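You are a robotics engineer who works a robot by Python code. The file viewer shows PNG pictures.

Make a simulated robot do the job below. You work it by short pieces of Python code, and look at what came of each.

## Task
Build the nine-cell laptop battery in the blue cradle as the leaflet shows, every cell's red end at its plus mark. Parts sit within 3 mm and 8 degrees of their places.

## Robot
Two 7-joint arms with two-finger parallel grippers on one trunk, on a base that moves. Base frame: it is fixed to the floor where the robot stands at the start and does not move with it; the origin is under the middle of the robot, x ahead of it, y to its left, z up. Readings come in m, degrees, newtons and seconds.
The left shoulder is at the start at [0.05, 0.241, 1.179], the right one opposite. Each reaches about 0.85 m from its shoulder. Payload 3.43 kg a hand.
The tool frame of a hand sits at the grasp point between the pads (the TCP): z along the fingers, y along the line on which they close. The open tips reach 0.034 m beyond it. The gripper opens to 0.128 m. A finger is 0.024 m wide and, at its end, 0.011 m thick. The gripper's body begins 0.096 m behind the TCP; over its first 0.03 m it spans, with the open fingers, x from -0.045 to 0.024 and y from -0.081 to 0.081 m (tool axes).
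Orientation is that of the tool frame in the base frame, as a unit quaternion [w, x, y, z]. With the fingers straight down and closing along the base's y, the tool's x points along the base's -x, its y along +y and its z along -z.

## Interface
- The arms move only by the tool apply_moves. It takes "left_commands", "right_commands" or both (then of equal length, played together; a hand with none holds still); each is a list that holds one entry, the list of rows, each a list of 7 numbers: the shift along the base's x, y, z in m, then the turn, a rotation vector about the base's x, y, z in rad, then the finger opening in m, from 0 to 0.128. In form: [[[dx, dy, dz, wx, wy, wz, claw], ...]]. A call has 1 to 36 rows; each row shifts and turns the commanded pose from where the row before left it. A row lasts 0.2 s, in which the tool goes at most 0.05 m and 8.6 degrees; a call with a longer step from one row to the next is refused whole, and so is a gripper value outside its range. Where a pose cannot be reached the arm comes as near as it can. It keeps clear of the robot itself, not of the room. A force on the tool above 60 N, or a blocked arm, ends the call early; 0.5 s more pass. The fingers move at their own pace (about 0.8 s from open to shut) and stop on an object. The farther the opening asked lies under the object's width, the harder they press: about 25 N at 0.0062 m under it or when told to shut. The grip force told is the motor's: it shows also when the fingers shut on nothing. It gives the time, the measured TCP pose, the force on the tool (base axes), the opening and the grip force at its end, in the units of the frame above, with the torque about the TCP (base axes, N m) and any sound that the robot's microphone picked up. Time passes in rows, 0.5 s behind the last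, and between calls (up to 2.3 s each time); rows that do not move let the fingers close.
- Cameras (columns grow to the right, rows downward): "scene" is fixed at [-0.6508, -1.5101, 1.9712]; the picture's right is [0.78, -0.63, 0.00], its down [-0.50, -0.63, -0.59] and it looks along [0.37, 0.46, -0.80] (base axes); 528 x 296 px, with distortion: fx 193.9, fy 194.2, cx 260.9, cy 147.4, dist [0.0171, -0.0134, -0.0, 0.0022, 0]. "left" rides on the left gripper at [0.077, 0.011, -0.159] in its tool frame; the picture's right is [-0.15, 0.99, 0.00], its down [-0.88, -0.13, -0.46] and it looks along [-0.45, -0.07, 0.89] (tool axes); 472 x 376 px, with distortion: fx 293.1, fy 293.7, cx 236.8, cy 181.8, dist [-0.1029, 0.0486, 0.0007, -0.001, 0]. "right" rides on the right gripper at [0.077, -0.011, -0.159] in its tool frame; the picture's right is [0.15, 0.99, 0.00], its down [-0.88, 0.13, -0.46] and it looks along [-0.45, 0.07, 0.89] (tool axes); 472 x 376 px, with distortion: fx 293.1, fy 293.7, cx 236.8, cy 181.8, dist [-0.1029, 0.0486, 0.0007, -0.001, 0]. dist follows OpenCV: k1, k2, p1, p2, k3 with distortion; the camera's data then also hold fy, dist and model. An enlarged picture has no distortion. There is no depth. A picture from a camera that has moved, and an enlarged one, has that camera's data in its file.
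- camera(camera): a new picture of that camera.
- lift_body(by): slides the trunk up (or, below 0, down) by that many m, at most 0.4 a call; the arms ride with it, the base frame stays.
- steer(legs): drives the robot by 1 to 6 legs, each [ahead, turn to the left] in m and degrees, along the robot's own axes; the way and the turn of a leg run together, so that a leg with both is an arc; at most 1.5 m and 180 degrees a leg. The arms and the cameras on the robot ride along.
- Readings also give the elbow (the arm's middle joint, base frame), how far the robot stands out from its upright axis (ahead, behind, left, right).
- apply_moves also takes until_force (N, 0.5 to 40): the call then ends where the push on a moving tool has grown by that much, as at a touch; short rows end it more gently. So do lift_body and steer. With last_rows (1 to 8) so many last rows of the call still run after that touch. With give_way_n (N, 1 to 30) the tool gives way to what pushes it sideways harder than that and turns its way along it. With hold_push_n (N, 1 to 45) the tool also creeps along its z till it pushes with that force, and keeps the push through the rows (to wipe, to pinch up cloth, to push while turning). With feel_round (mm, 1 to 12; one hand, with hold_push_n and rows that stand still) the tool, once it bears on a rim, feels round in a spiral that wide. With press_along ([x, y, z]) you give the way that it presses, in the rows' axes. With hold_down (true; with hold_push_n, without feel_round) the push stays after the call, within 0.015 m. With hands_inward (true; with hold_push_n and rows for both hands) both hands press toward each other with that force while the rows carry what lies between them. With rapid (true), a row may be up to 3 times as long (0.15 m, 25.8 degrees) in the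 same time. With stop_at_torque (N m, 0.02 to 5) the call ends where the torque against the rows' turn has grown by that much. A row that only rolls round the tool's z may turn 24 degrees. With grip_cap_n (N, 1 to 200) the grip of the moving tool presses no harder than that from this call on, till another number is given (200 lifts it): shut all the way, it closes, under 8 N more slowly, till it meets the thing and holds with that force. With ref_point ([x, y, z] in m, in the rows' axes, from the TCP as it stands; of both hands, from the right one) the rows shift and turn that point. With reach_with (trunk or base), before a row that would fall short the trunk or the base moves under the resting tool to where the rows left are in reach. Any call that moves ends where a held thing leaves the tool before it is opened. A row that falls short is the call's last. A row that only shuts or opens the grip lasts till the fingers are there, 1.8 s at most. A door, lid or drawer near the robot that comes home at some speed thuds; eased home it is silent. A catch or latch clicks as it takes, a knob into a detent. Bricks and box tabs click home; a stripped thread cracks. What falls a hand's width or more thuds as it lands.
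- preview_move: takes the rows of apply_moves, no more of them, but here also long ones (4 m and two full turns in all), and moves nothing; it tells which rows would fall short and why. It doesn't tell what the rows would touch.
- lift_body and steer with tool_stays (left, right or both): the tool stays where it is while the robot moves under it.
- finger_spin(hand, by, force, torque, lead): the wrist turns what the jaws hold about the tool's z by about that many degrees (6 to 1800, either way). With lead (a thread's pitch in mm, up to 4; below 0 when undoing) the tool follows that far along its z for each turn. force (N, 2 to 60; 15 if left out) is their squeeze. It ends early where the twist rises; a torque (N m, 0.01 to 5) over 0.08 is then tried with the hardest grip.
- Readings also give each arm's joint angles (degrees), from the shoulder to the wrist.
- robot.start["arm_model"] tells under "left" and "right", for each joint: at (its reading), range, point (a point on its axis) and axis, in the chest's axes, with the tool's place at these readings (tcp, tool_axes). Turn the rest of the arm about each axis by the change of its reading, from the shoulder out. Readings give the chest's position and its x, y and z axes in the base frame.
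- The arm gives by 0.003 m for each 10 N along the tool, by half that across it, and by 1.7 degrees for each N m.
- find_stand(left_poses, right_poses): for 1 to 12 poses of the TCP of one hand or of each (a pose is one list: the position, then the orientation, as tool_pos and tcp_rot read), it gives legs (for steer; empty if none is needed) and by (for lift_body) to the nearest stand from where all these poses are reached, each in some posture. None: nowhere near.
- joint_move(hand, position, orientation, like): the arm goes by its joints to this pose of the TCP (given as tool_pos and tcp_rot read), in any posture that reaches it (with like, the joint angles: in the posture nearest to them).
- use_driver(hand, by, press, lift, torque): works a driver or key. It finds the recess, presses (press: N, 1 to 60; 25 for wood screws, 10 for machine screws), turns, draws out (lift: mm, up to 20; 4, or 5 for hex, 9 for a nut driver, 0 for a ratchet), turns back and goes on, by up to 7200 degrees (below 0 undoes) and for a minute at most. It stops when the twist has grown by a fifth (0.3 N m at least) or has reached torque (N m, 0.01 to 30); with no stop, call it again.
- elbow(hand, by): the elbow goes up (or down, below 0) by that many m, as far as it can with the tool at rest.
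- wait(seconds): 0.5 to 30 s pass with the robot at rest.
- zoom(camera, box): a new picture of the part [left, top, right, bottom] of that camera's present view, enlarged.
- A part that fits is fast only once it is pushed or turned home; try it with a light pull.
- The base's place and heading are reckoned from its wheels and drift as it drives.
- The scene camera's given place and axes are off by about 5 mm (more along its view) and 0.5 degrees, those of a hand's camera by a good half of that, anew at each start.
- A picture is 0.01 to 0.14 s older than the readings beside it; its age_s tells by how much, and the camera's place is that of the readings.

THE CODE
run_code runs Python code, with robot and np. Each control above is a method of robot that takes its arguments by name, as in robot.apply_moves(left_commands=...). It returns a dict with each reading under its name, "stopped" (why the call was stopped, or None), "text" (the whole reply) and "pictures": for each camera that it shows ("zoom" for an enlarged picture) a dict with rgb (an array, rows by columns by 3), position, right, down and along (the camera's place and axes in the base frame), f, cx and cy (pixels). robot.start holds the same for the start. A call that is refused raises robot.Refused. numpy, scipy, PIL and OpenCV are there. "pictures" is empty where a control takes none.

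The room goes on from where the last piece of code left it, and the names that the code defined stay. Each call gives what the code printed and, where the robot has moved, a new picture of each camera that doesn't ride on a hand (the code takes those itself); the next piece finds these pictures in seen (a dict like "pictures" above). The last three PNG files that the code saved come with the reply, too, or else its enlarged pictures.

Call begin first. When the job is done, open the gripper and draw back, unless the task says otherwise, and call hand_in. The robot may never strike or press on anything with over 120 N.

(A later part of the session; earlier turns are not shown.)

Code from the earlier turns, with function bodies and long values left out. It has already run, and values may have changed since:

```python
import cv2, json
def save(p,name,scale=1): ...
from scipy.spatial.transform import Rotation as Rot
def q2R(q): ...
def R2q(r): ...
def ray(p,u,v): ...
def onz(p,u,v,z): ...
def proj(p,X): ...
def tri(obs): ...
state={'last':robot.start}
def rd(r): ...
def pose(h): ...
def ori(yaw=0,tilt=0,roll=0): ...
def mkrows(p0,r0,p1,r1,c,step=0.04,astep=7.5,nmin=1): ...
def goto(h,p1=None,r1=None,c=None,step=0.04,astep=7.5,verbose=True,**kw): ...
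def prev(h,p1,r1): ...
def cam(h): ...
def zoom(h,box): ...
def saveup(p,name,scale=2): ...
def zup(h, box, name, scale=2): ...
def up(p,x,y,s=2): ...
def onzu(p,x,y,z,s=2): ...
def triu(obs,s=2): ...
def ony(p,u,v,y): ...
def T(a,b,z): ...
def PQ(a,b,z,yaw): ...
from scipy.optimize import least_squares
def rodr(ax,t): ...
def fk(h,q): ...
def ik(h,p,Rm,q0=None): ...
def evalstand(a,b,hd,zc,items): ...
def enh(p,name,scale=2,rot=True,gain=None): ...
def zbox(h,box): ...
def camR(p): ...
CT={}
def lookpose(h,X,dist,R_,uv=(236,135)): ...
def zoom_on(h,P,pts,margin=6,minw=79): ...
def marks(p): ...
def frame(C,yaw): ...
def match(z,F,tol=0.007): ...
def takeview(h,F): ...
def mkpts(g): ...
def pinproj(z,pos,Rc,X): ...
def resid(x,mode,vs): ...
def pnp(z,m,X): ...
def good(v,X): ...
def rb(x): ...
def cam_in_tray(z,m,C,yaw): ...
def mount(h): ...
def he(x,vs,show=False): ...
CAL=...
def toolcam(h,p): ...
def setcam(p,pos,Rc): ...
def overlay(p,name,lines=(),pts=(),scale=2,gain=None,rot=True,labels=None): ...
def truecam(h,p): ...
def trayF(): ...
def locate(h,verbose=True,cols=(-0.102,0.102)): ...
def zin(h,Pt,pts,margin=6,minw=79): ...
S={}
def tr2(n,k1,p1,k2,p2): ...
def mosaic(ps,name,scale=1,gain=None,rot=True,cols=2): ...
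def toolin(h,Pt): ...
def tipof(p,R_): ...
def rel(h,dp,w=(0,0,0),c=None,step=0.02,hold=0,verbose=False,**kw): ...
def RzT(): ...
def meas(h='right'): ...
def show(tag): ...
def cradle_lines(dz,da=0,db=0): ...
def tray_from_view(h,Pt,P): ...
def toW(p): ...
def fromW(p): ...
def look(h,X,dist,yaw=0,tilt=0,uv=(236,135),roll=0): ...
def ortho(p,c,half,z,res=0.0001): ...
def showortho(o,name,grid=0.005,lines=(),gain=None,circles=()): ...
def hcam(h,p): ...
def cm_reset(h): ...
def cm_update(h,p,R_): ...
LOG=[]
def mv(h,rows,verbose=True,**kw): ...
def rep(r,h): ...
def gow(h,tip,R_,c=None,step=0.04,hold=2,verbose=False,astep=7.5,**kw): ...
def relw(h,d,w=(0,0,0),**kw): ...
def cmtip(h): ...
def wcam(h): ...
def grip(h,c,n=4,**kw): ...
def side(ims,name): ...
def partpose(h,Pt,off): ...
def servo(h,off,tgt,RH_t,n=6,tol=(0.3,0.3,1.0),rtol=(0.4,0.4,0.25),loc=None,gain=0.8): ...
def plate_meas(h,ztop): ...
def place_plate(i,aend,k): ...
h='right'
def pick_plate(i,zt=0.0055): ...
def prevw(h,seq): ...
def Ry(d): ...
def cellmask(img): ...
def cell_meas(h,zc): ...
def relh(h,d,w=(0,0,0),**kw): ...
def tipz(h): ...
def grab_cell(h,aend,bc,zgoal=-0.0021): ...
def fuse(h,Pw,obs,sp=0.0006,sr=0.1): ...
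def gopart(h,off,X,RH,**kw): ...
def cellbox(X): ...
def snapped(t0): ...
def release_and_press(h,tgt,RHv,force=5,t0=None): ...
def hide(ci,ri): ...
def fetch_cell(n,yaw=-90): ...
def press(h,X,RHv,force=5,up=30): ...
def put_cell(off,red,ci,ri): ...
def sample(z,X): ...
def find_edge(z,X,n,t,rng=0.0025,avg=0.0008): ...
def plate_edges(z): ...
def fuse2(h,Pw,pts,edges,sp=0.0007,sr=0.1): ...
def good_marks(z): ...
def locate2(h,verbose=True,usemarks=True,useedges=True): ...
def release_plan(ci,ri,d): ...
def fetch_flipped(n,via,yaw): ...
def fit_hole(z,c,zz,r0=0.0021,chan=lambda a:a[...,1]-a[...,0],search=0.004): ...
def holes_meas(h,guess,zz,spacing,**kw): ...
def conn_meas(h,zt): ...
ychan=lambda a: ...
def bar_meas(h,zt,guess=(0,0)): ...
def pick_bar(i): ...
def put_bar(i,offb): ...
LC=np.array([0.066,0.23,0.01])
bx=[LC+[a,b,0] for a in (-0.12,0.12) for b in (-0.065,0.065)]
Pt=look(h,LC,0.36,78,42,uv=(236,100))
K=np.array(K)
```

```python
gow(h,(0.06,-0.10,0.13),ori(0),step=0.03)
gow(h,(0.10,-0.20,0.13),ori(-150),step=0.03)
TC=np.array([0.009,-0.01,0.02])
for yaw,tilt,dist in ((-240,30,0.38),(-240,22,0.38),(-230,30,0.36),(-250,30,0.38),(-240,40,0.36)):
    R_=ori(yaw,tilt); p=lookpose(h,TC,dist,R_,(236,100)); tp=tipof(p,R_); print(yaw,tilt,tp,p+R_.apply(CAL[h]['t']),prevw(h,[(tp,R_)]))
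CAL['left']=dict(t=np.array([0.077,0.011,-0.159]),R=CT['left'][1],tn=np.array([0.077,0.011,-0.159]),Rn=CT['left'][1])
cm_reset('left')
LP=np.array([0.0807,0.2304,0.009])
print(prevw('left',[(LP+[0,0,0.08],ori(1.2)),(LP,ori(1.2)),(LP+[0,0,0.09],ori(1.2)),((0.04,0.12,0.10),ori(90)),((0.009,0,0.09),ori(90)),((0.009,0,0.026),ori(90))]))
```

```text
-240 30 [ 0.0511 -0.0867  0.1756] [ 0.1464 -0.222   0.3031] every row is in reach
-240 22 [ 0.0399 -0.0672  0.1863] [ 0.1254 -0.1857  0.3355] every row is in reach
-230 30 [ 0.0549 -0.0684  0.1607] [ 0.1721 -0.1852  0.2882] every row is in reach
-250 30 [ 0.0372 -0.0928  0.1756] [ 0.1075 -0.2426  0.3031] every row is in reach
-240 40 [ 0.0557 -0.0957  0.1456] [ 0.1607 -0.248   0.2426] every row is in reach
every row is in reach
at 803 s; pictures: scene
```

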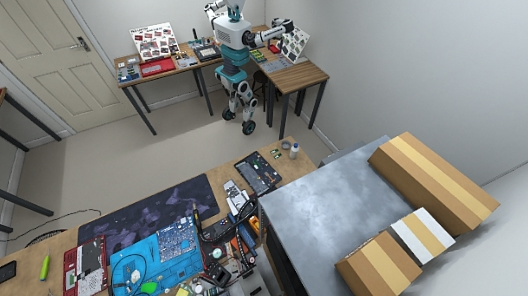

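```python
R_=ori(-240,48); p=lookpose(h,TC,0.43,R_,(236,100)); OBS=(tipof(p,R_),R_); print(OBS[0],p+R_.apply(CAL[h]['t'])); txt=prevw(h,[OBS]); print(txt)
assert 'every row' in txt
gow(h,*OBS,step=0.03,verbose=True); print(state['last']['right_joint angles'])
Pt=locate2(h); z=zin(h,Pt,[(a,b,zz) for a in (-0.06,0.075) for b in (-0.14,0.12) for zz in (0,0.04)]); saveup(z,'a.png')
g='left'
gow(g,LP+[0,0,0.10],ori(1.2),c=0.024,step=0.03,hold=4)
gow(g,LP+[0,0,0.022],ori(1.2),step=0.012,verbose=True)
Pw=wcam(g); tz=tipof(*toolin(g,Pw))[2]; Ph=hcam(g,Pw)
z=zin(g,Ph,[(-0.075,0.02,-0.015),(0.02,-0.02,-0.015)])
showortho(ortho(z,(-0.03,0),(0.045,0.028),0.016-tz,0.000125),'b.png',lines=[[(-0.065,0.006),(0.02,0.006)],[(-0.065,-0.006),(0.02,-0.006)]],gain=(0,200))
saveup(Pw,'c.png')
```

```text
[ 0.0958 -0.1612  0.1664] [ 0.2067 -0.3236  0.2367]
every row is in reach
right t 806.2 tipW [  97.4 -160.6  166.3] ypr [119.9 -48.    0.1] F_W [ 0.3  0.1 -0.1] M [-0.01 -0.01 -0.03] w 0.128 g 0.0 
[110.3, 62.9, -120.1, 100.9, -33.9, 62.9, 96.6]
  marks 0 edges 10 ends 1 outliers 0 rms 0.05 shift [ 0.5 -0.6 -0.3] [0.04 0.02 0.03]
left t 810.8 tipW [ 81.  230.2  31.5] ypr [ 1.   0.2 -0.1] F_W [0.1 0.5 0.3] M [ 0.03 -0.05  0.03] w 0.0242 g 0.1
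at 811 s; pictures: scene, a.png, b.png, c.png
```

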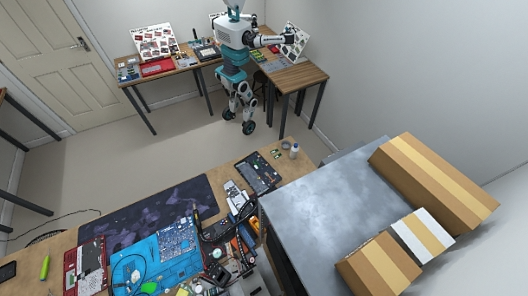

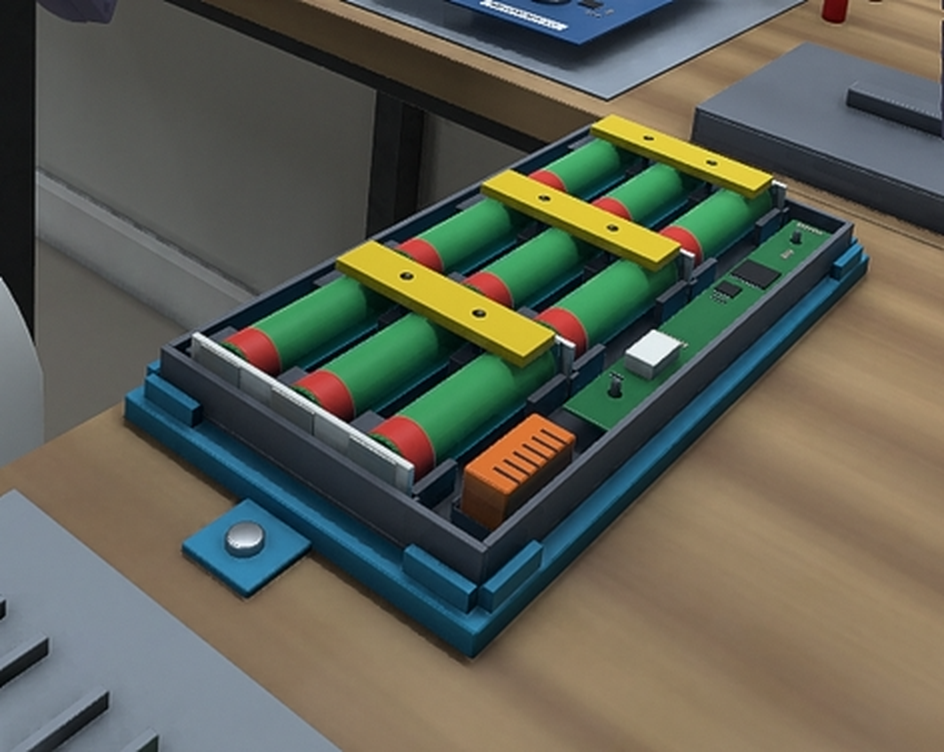

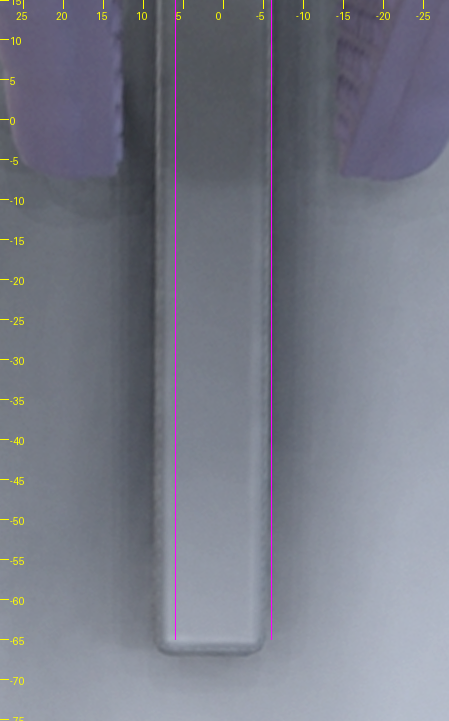

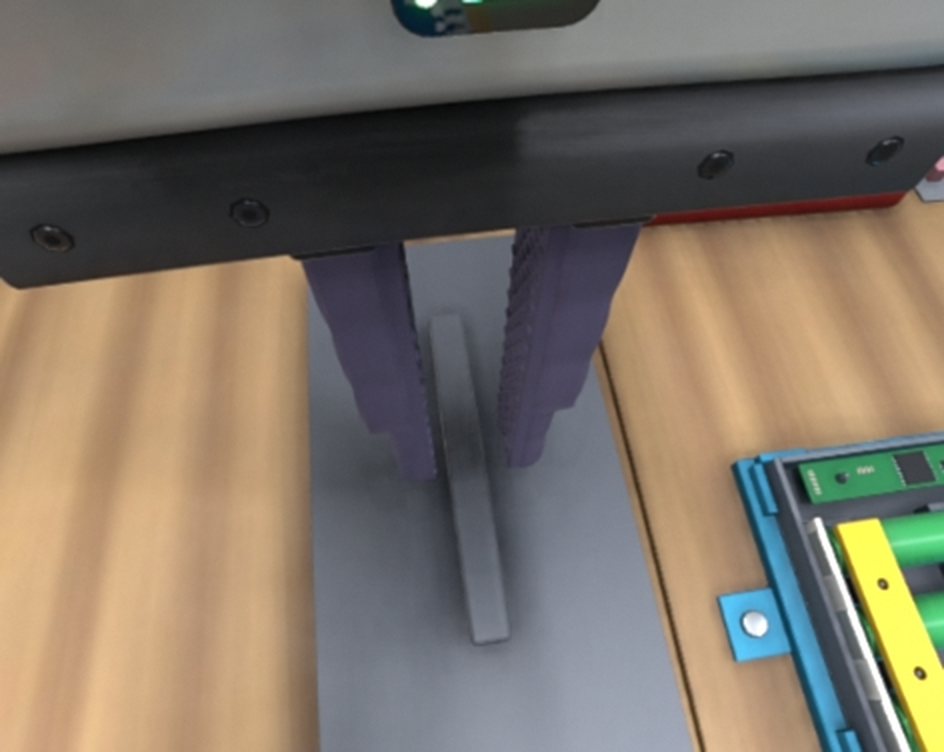

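```python
relh(g,(-0.5,1.2,0),(0,0,-0.2),hold=1)
r=relw(g,(0,0,(0.009-cmtip(g)[2])*1000),step=0.003,hold=2,until_force=4,verbose=True)
grip(g,0.016,2,verbose=False); r=grip(g,0.0,5,grip_cap_n=25)
relw(g,(0,0,8),step=0.002,hold=2,verbose=True)
Pw=wcam(g); Ph=hcam(g,Pw); z=zin(g,Ph,[(-0.075,0.02,0.005),(0.02,-0.02,0.005)])
showortho(ortho(z,(-0.03,0),(0.045,0.028),0.007,0.000125),'b.png',lines=[[(-0.065,0.006),(0.02,0.006)],[(-0.065,-0.006),(0.02,-0.006)]],gain=(0,200))
Pr=wcam(h); z=zin(h,Pr,[LC+[a,b,zz] for a in (-0.1,0.13) for b in (-0.06,0.06) for zz in (-0.01,0.03)]); saveup(z,'a.png')
```

```text
left t 813.5 tipW [ 79.8 232.8   8.3] ypr [ 1.   0.2 -0.1] F_W [ 0.2 -0.4 -0.4] M [0.04 0.02 0.01] w 0.0242 g 0.1 
left t 816.1 tipW [ 79.8 232.7   8.3] ypr [ 1.   0.2 -0.1] F_W [0.2 0.  0.1] M [-0.07 -0.    0.  ] w 0.013 g 24.9 
left t 817.4 tipW [ 79.8 232.3  17.1] ypr [ 1.   0.3 -0.1] F_W [ 0.9 -0.4 -1.5] M [-0.02  0.01  0.01] w 0.013 g 25.8
at 817 s; pictures: scene, b.png, a.png
```

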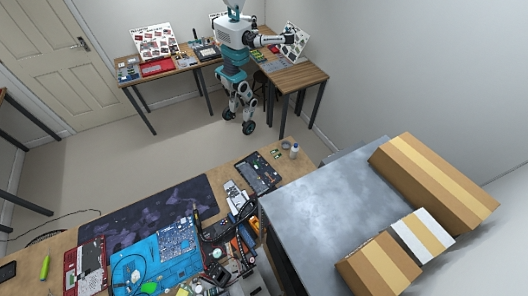

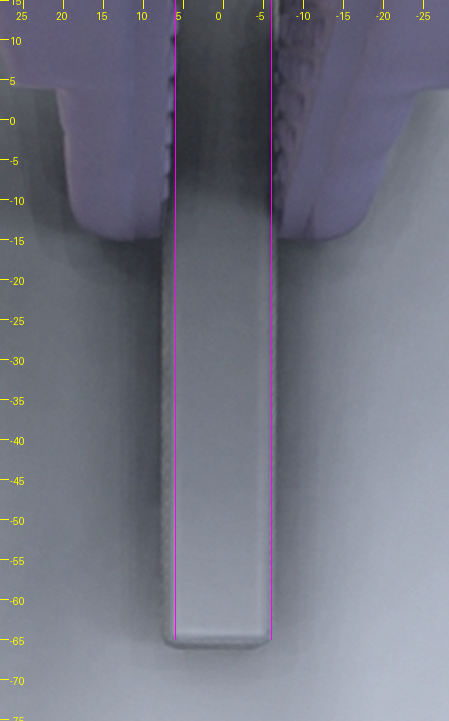

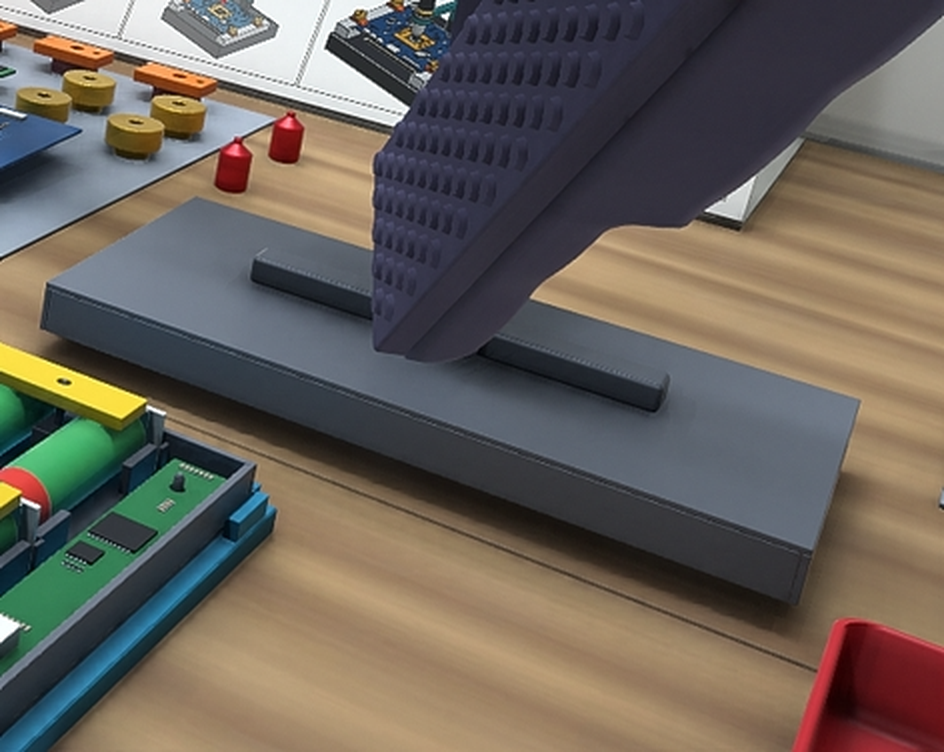

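```python
Rroll=Rot.from_euler('x',-45,degrees=True)*ori(0)
print(Rroll.apply([0,0,1]))
txt=prevw(g,[((0.08,0.23,0.10),ori(1)),((0.07,0.15,0.135),Rroll)]); print(txt)
assert 'every row' in txt
relw(g,(0,0,85),step=0.012)
gow(g,(0.07,0.15,0.135),Rroll,step=0.012,astep=4,verbose=True); print(toW(state['last']['left_elbow']))
Pr=wcam(h); saveup(Pr,'b.png'); z=zin(h,Pr,[np.array([0.07,0.15,0.135])+[a,b,b] for a in (-0.12,0.12) for b in (-0.06,0.05)]+[np.array([0.07,0.15,0.135])+[a,b,-b] for a in (-0.12,0.12) for b in (-0.06,0.05)]); enh(z,'a.png',gain=(0,130))
```

```text
[ 0.     -0.7071 -0.7071]
every row is in reach
left t 822.3 tipW [ 71.4 148.  134.4] ypr [ -0.1   0.1 -44.8] F_W [-0.5 -0.5 -0.3] M [ 0.04 -0.01 -0.01] w 0.013 g 25.5 
[-0.2266  0.3513  0.295 ]
at 822 s; pictures: scene, b.png, a.png
```

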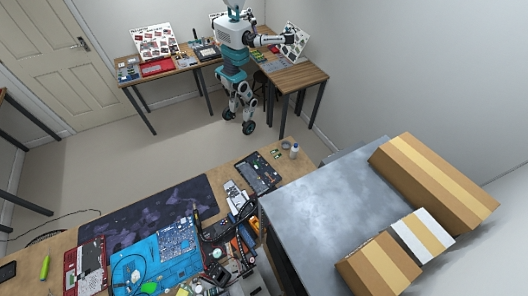

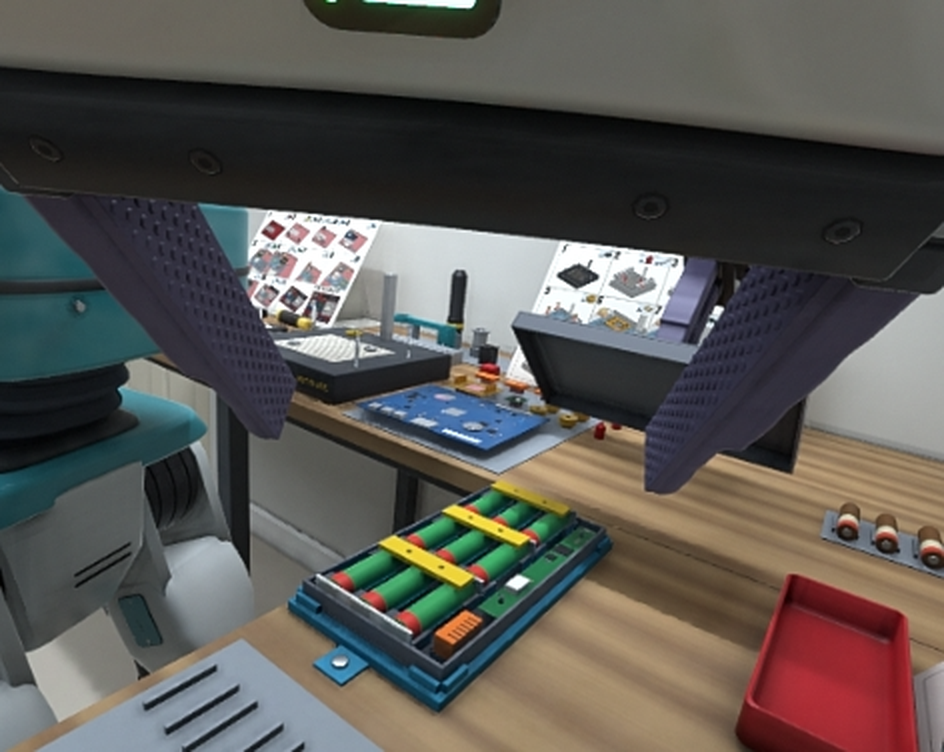

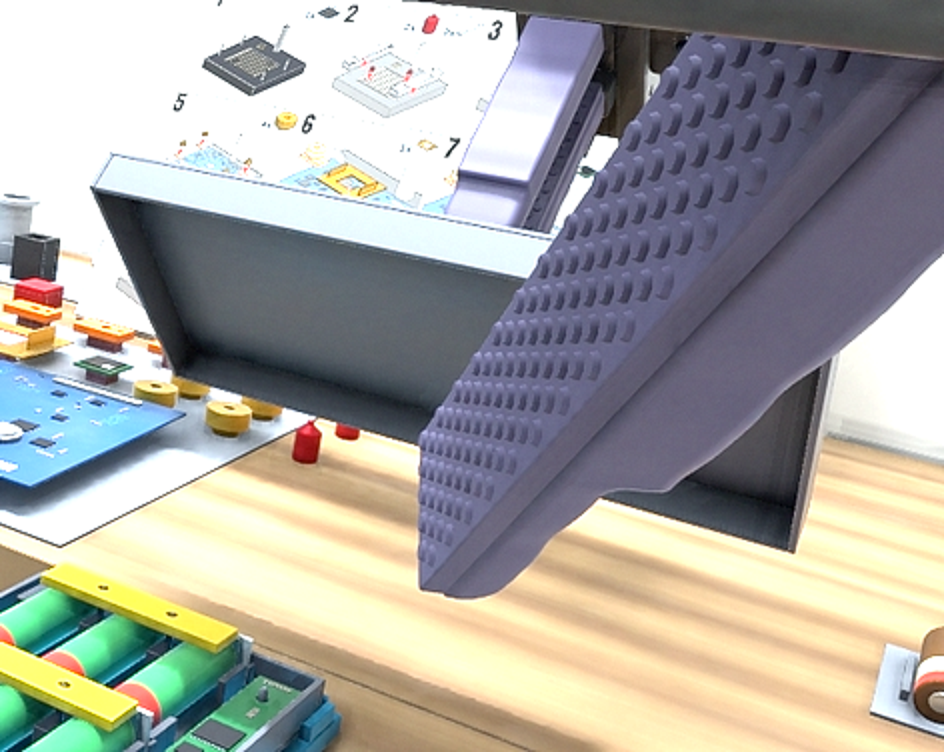

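```python
grip(h,0.01,6,verbose=False)
Pr=wcam(h); z=zbox(h,[490,290,830,500]); enh(z,'a.png',gain=(0,110))
z=zbox(h,[710,380,830,490]); enh(z,'b.png',gain=(0,130))
grip(h,0.128,6,verbose=False)
```

```text
at 830 s; pictures: scene, a.png, b.png
```

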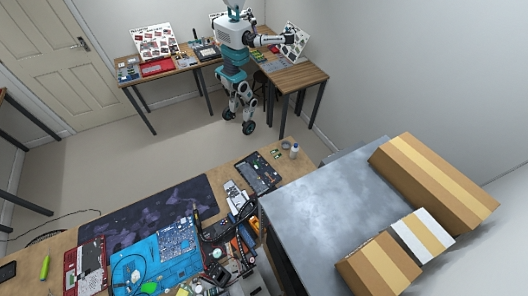

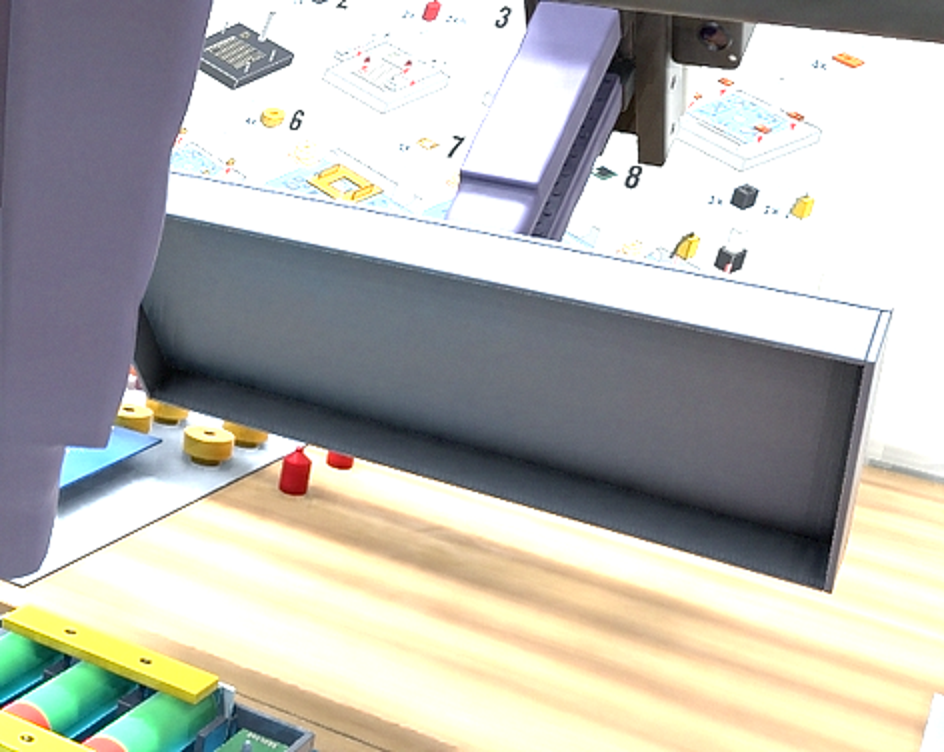

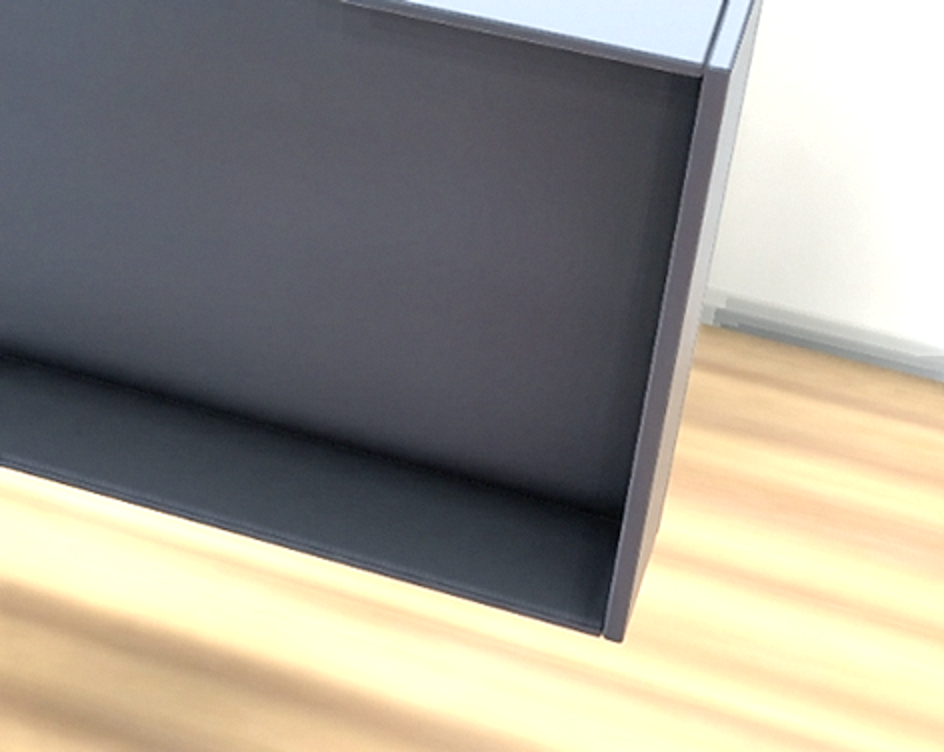

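```python
gow(g,(0.075,0.17,0.12),ori(0),step=0.012,astep=4,hold=0)
gow(g,(0.04,0.14,0.11),ori(90),step=0.012,astep=4,verbose=True)
TA0,TA1,TB,TZ=-0.0481,0.0664,0.11035,0.0117
corn={'NR':(TA0,-TB,TZ),'FR':(TA1,-TB,TZ),'FL':(TA1,TB,TZ)}
Pr=locate2(h); REF=Pr
def boxlines(a0,a1,b0,b1,z0,z1,col=(255,255,0)):
    P=[(a0,b0),(a1,b0),(a1,b1),(a0,b1),(a0,b0)]
    out=[]
    for zz in (z0,z1):
        for p,q in zip(P[:-1],P[1:]): out.append(([np.r_[np.array(p)+(np.array(q)-p)*s,zz] for s in np.linspace(0,1,3)],col))
    return out
RZ={k:zin(h,Pr,[np.array(X)]) for k,X in corn.items()}
ims=[]
for k in corn:
    overlay(RZ[k],'t_%s.png'%k,pts=[corn[k]],gain=(0,170))
```

```text
left t 837.7 tipW [ 40.  139.5 111.8] ypr [89.7  0.3  0.1] F_W [-0.8 -0.3 -1.5] M [-0.   -0.05 -0.02] w 0.013 g 25.1 
  marks 0 edges 10 ends 1 outliers 0 rms 0.07 shift [ 0.6 -0.6 -0.4] [0.06 0.05 0.01]
at 838 s; pictures: scene, t_NR.png, t_FR.png, t_FL.png
```

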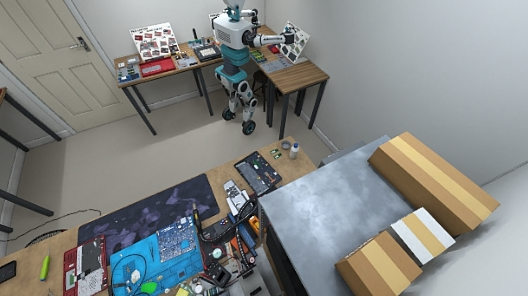

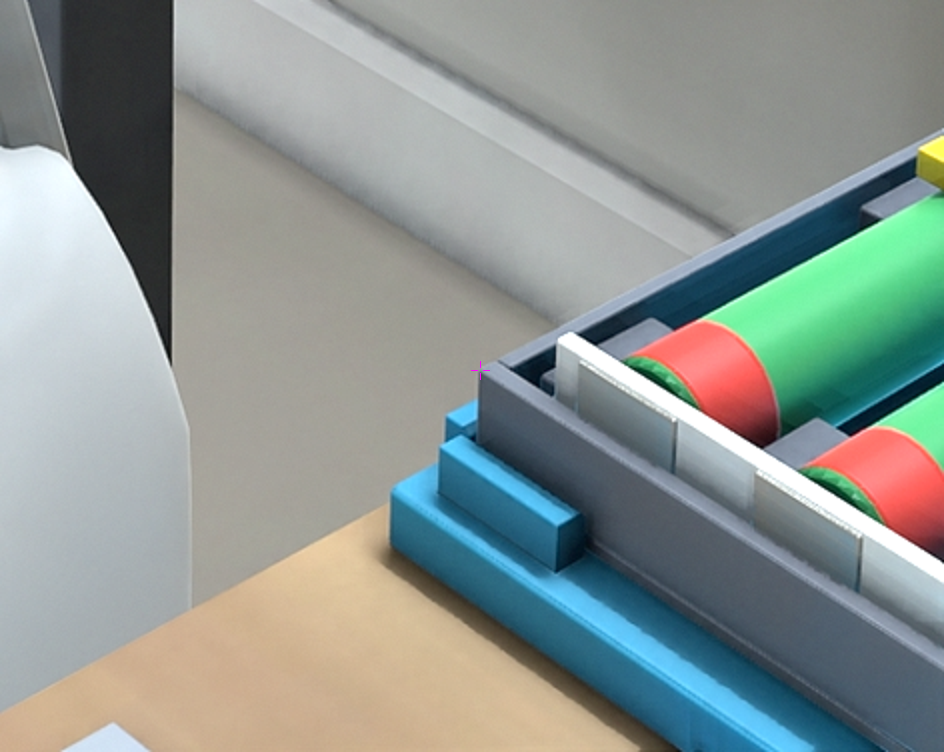

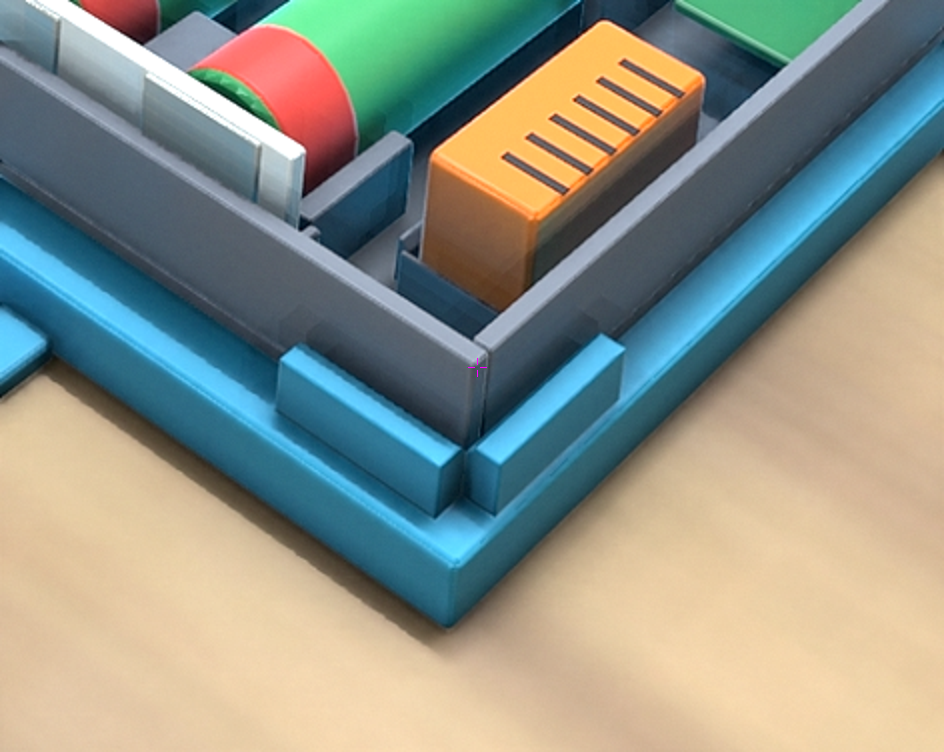

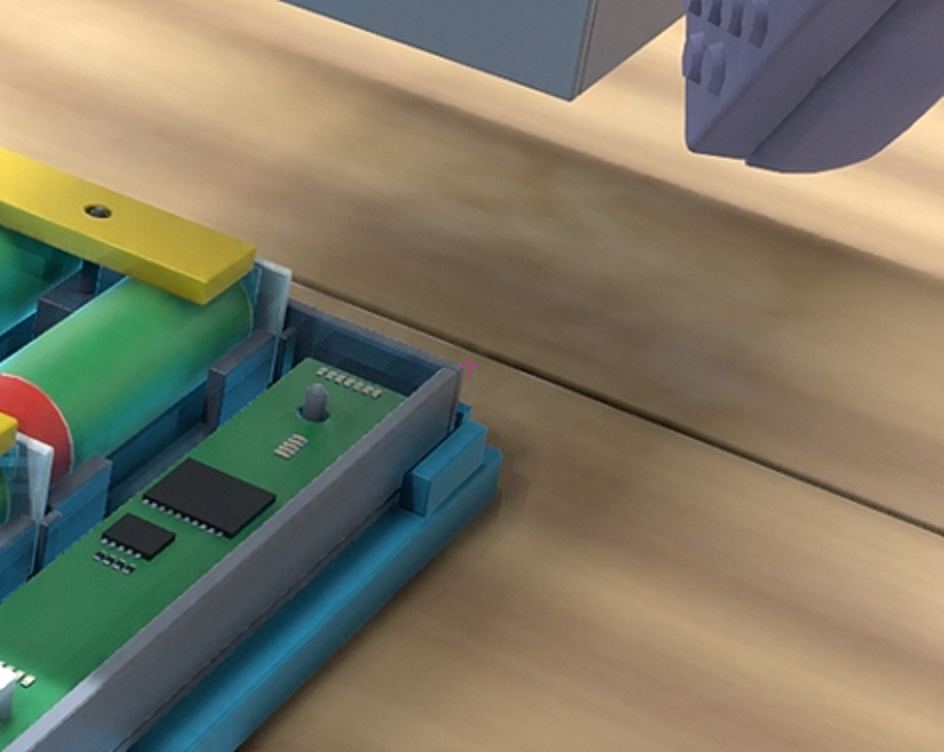

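```python
picks={'NR':(478,369),'FR':(471,365),'FL':(461,369)}
obs=[(RZ[k],np.array([corn[k]]),np.array([up(RZ[k],*picks[k])])) for k in corn]
P2,e,x=fuse2(h,Pr,obs,[],sp=0.001,sr=0.12); print(e.round(1),x[:3]*1000,np.degrees(x[3:]))
REF=P2; RZ={k:setcam(z,P2['position'],camR(P2)) for k,z in RZ.items()}
anch={'NR':(415,520,-0.003),'FR':(452,575,-0.003),'FL':(478,470,-0.003)}
ANC={k:(onzu(RZ[k],v[0],v[1],v[2]),up(RZ[k],v[0],v[1])) for k,v in anch.items()}
def tmatch(z0,z1,uv,half=26):
    A=np.asarray(z0['rgb']).astype(np.float32);B=np.asarray(z1['rgb']).astype(np.float32)
    f=lambda I:(I[...,2]-I[...,0])/(I.sum(2)+30)
    u,v=int(round(uv[0])),int(round(uv[1])); Tm=f(A)[v-half:v+half+1,u-half:u+half+1]
    sc=cv2.matchTemplate(f(B),Tm,cv2.TM_CCOEFF_NORMED); i,j=np.unravel_index(sc.argmax(),sc.shape)
    di=(sc[i-1,j]-sc[i+1,j])/(2*(sc[i-1,j]-2*sc[i,j]+sc[i+1,j])); dj=(sc[i,j-1]-sc[i,j+1])/(2*(sc[i,j-1]-2*sc[i,j]+sc[i,j+1]))
    return np.array([j+dj+half+uv[0]-u,i+di+half+uv[1]-v]),sc[i,j]
def relocate():
    zs={k:zin(h,Pr,[np.array(X)]) for k,X in corn.items()}; obs=[];q=[]
    for k in corn:
        uv,s=tmatch(RZ[k],zs[k],ANC[k][1]); obs.append((zs[k],np.array([ANC[k][0]]),np.array([uv]))); q.append((np.round(uv-ANC[k][1],1),round(float(s),2)))
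    P,e,x=fuse2(h,REF,obs,[],sp=0.001,sr=0.06); print('  anchors',q,'shift',(x[:3]*1000).round(2))
    return P,{k:setcam(z,P['position'],camR(P)) for k,z in zs.items()}
RHl=Rot.from_euler('z',90,degrees=True)
offl=np.array([-0.0003,0,-0.019]); LT=np.array([0.00915,0,0.0])
gopart(g,offl,LT+[0,0,0.075],RHl,step=0.012)
gopart(g,offl,LT+[0,0,0.030],RHl,step=0.006,verbose=True); wcam(g)
r=gopart(g,offl,LT+[0,0,0.0165],RHl,step=0.002,verbose=True,until_force=3); wcam(g); print(cmtip(g)*1000)
P,zs=relocate()
for k in corn: overlay(zs[k],'t_%s.png'%k,pts=[corn[k]],gain=(0,170))
```

```text
[ 0.1 -0.1 -0.   0.1 -0.1  0. ] [-0.2534  0.4632 -1.1477] [ 0.0286 -0.0512 -0.099 ]
left t 842.7 tipW [ 9.2  0.1 49.8] ypr [90.1  0.1  0.1] F_W [ 1.2  0.2 -0.5] M [-0.    0.01  0.  ] w 0.013 g 25.1 
left t 844.7 tipW [ 9.9  0.3 36.6] ypr [90.1  0.   0.2] F_W [-0.9  0.4 -0.4] M [-0.    0.02 -0.01] w 0.013 g 25.0 
[ 9.0709  0.332  35.5931]
  anchors [(array([ 0.2, -0.4]), 1.0), (array([ 0.2, -0.4]), 1.0), (array([ 0.2, -0.1]), 0.99)] shift [-0.04  0.18 -0.06]
at 845 s; pictures: scene, t_NR.png, t_FR.png, t_FL.png
```

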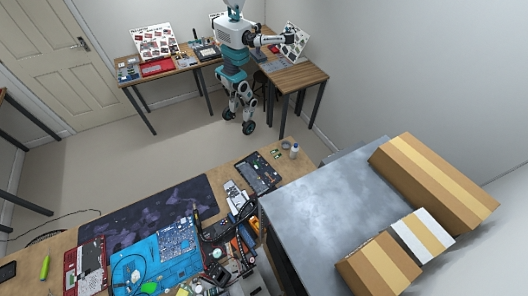

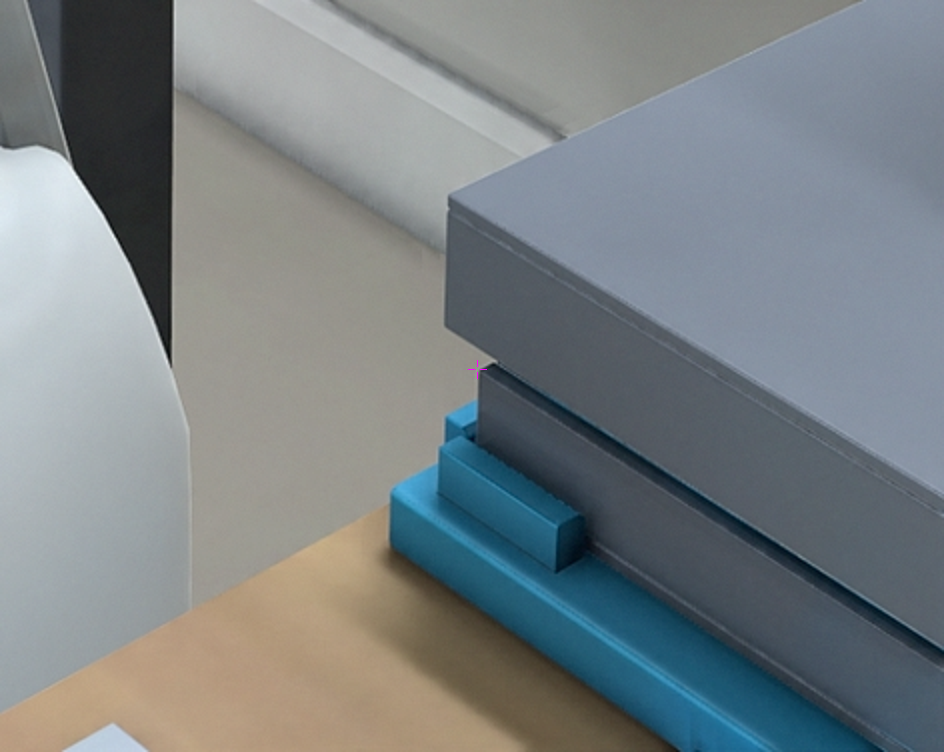

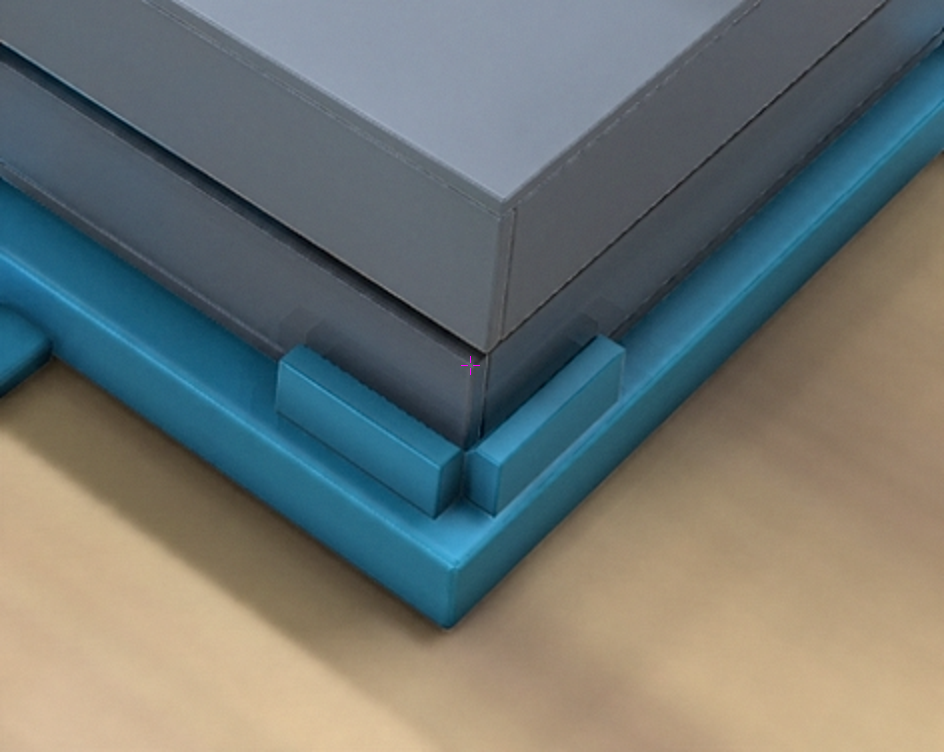

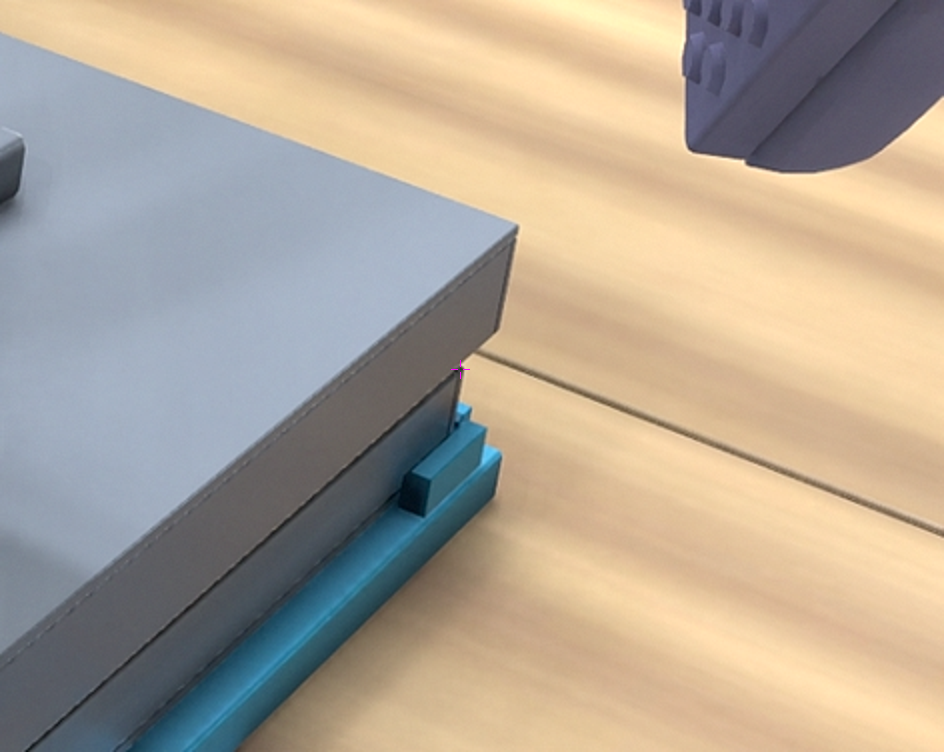

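```python
def lidfit(zs,pk,zb,show=True):
    sg={'NR':(-1,-1),'FR':(1,-1),'FL':(1,1)}
    def pts(x):
        R_=Rot.from_rotvec(x[3:6],degrees=True); out=[]
        for k in pk:
            for j,zz in enumerate((x[7],0)):
                out.append(R_.apply([sg[k][0]*(57.25+x[6]),sg[k][1]*(110.35+x[6]),zz])+x[:3]+[9.15,0,0])
        return np.array(out)/1000
    def f(x):
        X=pts(x); e=[];i=0
        for k in pk:
            for j in range(2):
                z=zs[k]; e+=list((pinproj(z,z['position'],camR(z),X[i:i+1])[0]-up(z,*pk[k][j]))/0.5); i+=1
        return np.r_[e,(x[2]-zb)/0.8,x[3:5]/0.25,(x[6]-2.5)/0.5,(x[7]-17.3)/0.7,x[0]/1.5,x[1]/1.5]
    s=least_squares(f,[0,0,zb,0,0,0,2.5,17.3]); sd=np.sqrt(np.diag(np.linalg.inv(s.jac.T@s.jac)))
    print('a,b,z',s.x[:3].round(2),'rot',s.x[3:6].round(2),'margin,height',s.x[6:].round(2),'sd',sd.round(2),'res',s.fun[:12].round(1))
    return s.x
xl=lidfit(zs,{'NR':((448,196),(444,326)),'FR':((502,201),(485,352)),'FL':((519,226),(499,329))},17.0)
```

```text
a,b,z [ 0.26  0.38 17.58] rot [ 0.27  0.08 -0.04] margin,height [ 2.99 16.45] sd [0.51 0.76 0.55 0.05 0.06 0.04 0.19 0.11] res [ 0.1  0.2 -0.  -0.3 -0.1 -0.4  0.   0.6  0.   0.6  0.  -0.8]
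at 845 s; pictures: none, as the robot has not moved
```

```python
t0=state['last']['time']
relw(g,(-0.2,-0.3,-1.5),(-0.2,0,0),hold=2)
r=relw(g,(0,0,-12),step=0.0005,until_force=4,verbose=True); print(snapped(t0))
P,zs=relocate()
for k in corn: overlay(zs[k],'t_%s.png'%k,pts=[corn[k]],gain=(0,170))
```

```text
left t 850.2 tipW [ 8.9  0.  27.5] ypr [90.1  0.2  0.1] F_W [-2.6  2.2  1. ] M [-0.05 -0.05 -0.01] w 0.013 g 25.1 STOP stopped in row 21 (left hand): the force on the tool changed by as much as was asked; the comma
   >> ['heard: snap']
True
  anchors [(array([-0.5, -1.1]), 1.0), (array([-0.9, -1.4]), 1.0), (array([-0.7, -0.5]), 0.98)] shift [0.16 0.27 0.11]
at 850 s; pictures: scene, t_NR.png, t_FR.png, t_FL.png
```

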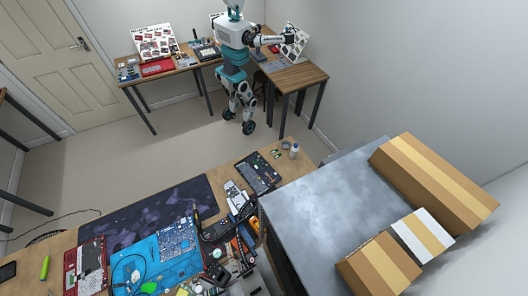

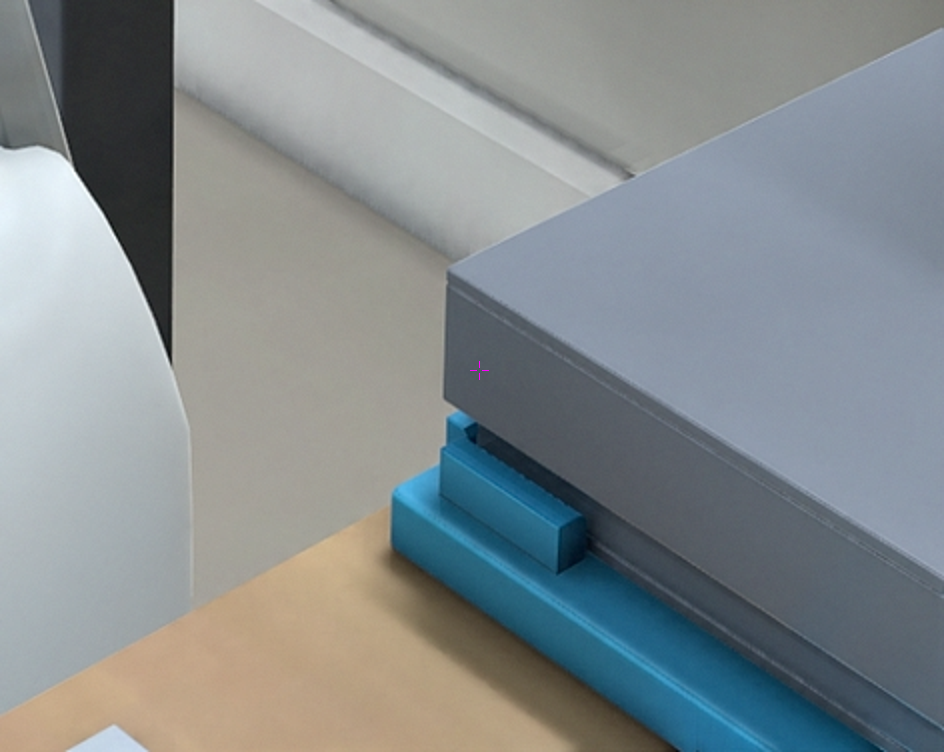

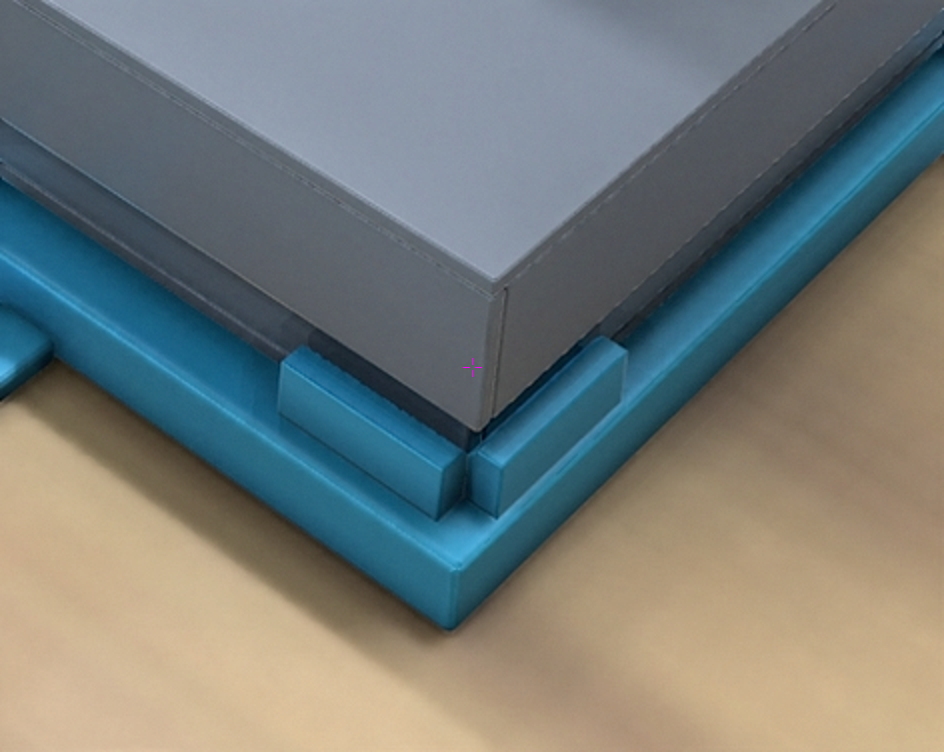

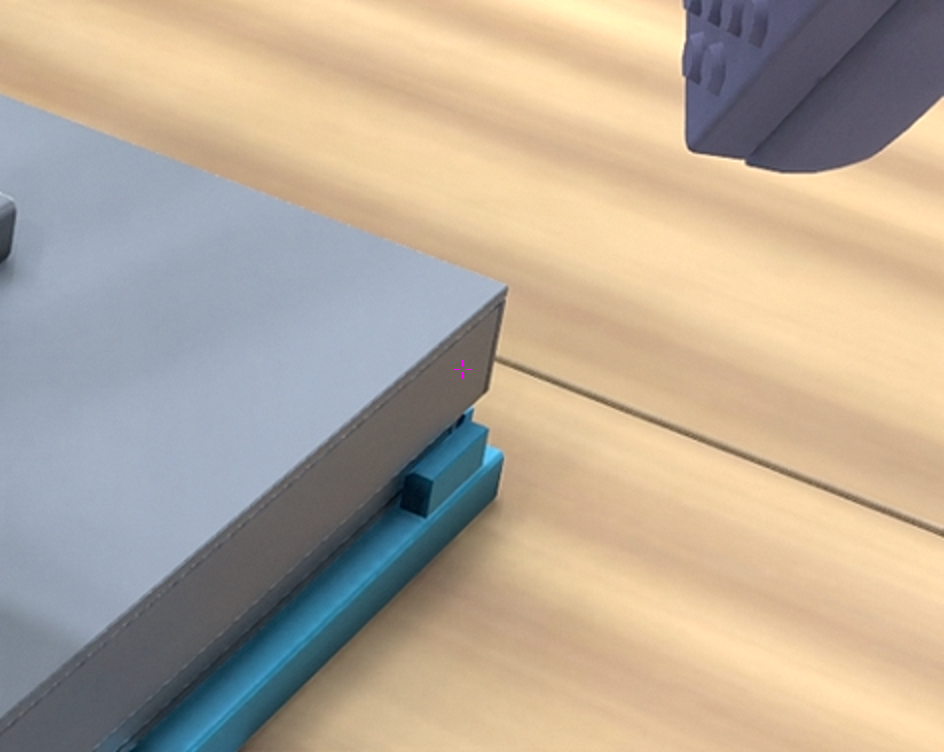

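```python
xl=lidfit(zs,{'NR':((447,269),(443,399)),'FR':((495,280),(479,431)),'FL':((509,287),(488,392))},8.3)
t0=state['last']['time']
grip(g,0.03,4); relw(g,(0,0,15),step=0.004); relw(g,(0,0,100),step=0.02,c=0.128)
gow(g,(-0.06,0.25,0.22),ori(30),step=0.03,verbose=True)
gow(h,(0.08,-0.16,0.17),ori(-150),step=0.03,hold=0)
gow(h,(0.06,-0.10,0.17),ori(-40),step=0.03,hold=0)
Pw=look(h,np.array([0.009,0.0,0.025]),0.37,0,-16,uv=(236,100))
z=zin(h,Pw,[(a,b,0.01) for a in (-0.06,0.08) for b in (-0.14,0.14)]); saveup(z,'a.png')
showortho(ortho(z,(0.009,0),(0.075,0.145),0.0245,0.00025),'b.png',grid=0.02,lines=[[(0.00915+sa*0.0602,sb*0.1133) for sa,sb in ((1,1),(1,-1),(-1,-1),(-1,1),(1,1))]])
gow(h,(0.03,-0.24,0.24),ori(0),step=0.03,verbose=True)
Zs=zoom('scene',[215,5,325,85]); save(Zs,'c.png',2)
print([x for x in LOG if x[0]>t0], [x for x in LOG if not any('snap' in s for s in x[1])])
```

```text
a,b,z [ 0.5  -0.04  8.39] rot [-0.03 -0.16 -0.01] margin,height [ 2.89 16.63] sd [0.5  0.75 0.56 0.05 0.06 0.04 0.18 0.11] res [-0.1  0.6 -0.  -0.5 -0.5 -0.3  0.6  0.2  0.6  0.  -0.5  0.1]
left t 851.5 tipW [10.3 -0.6 27. ] ypr [90.1  0.2  0.1] F_W [-0.1  0.6 -0.2] M [-0.03  0.   -0.02] w 0.0303 g 0.1 
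left t 856.9 tipW [-60.7 248.6 219. ] ypr [29.5  0.2 -0.1] F_W [ 0.1  0.4 -1.3] M [0.   0.04 0.  ] w 0.1279 g 0.0 
right t 867.9 tipW [  31.9 -239.2  238.9] ypr [-0.  -0.1  0. ] F_W [0.8 0.1 0.2] M [-0.02  0.02 -0.02] w 0.1279 g 0.1 
[] [(294.0, ['heard: pop'])]
at 868 s; pictures: scene, a.png, b.png, c.png
```

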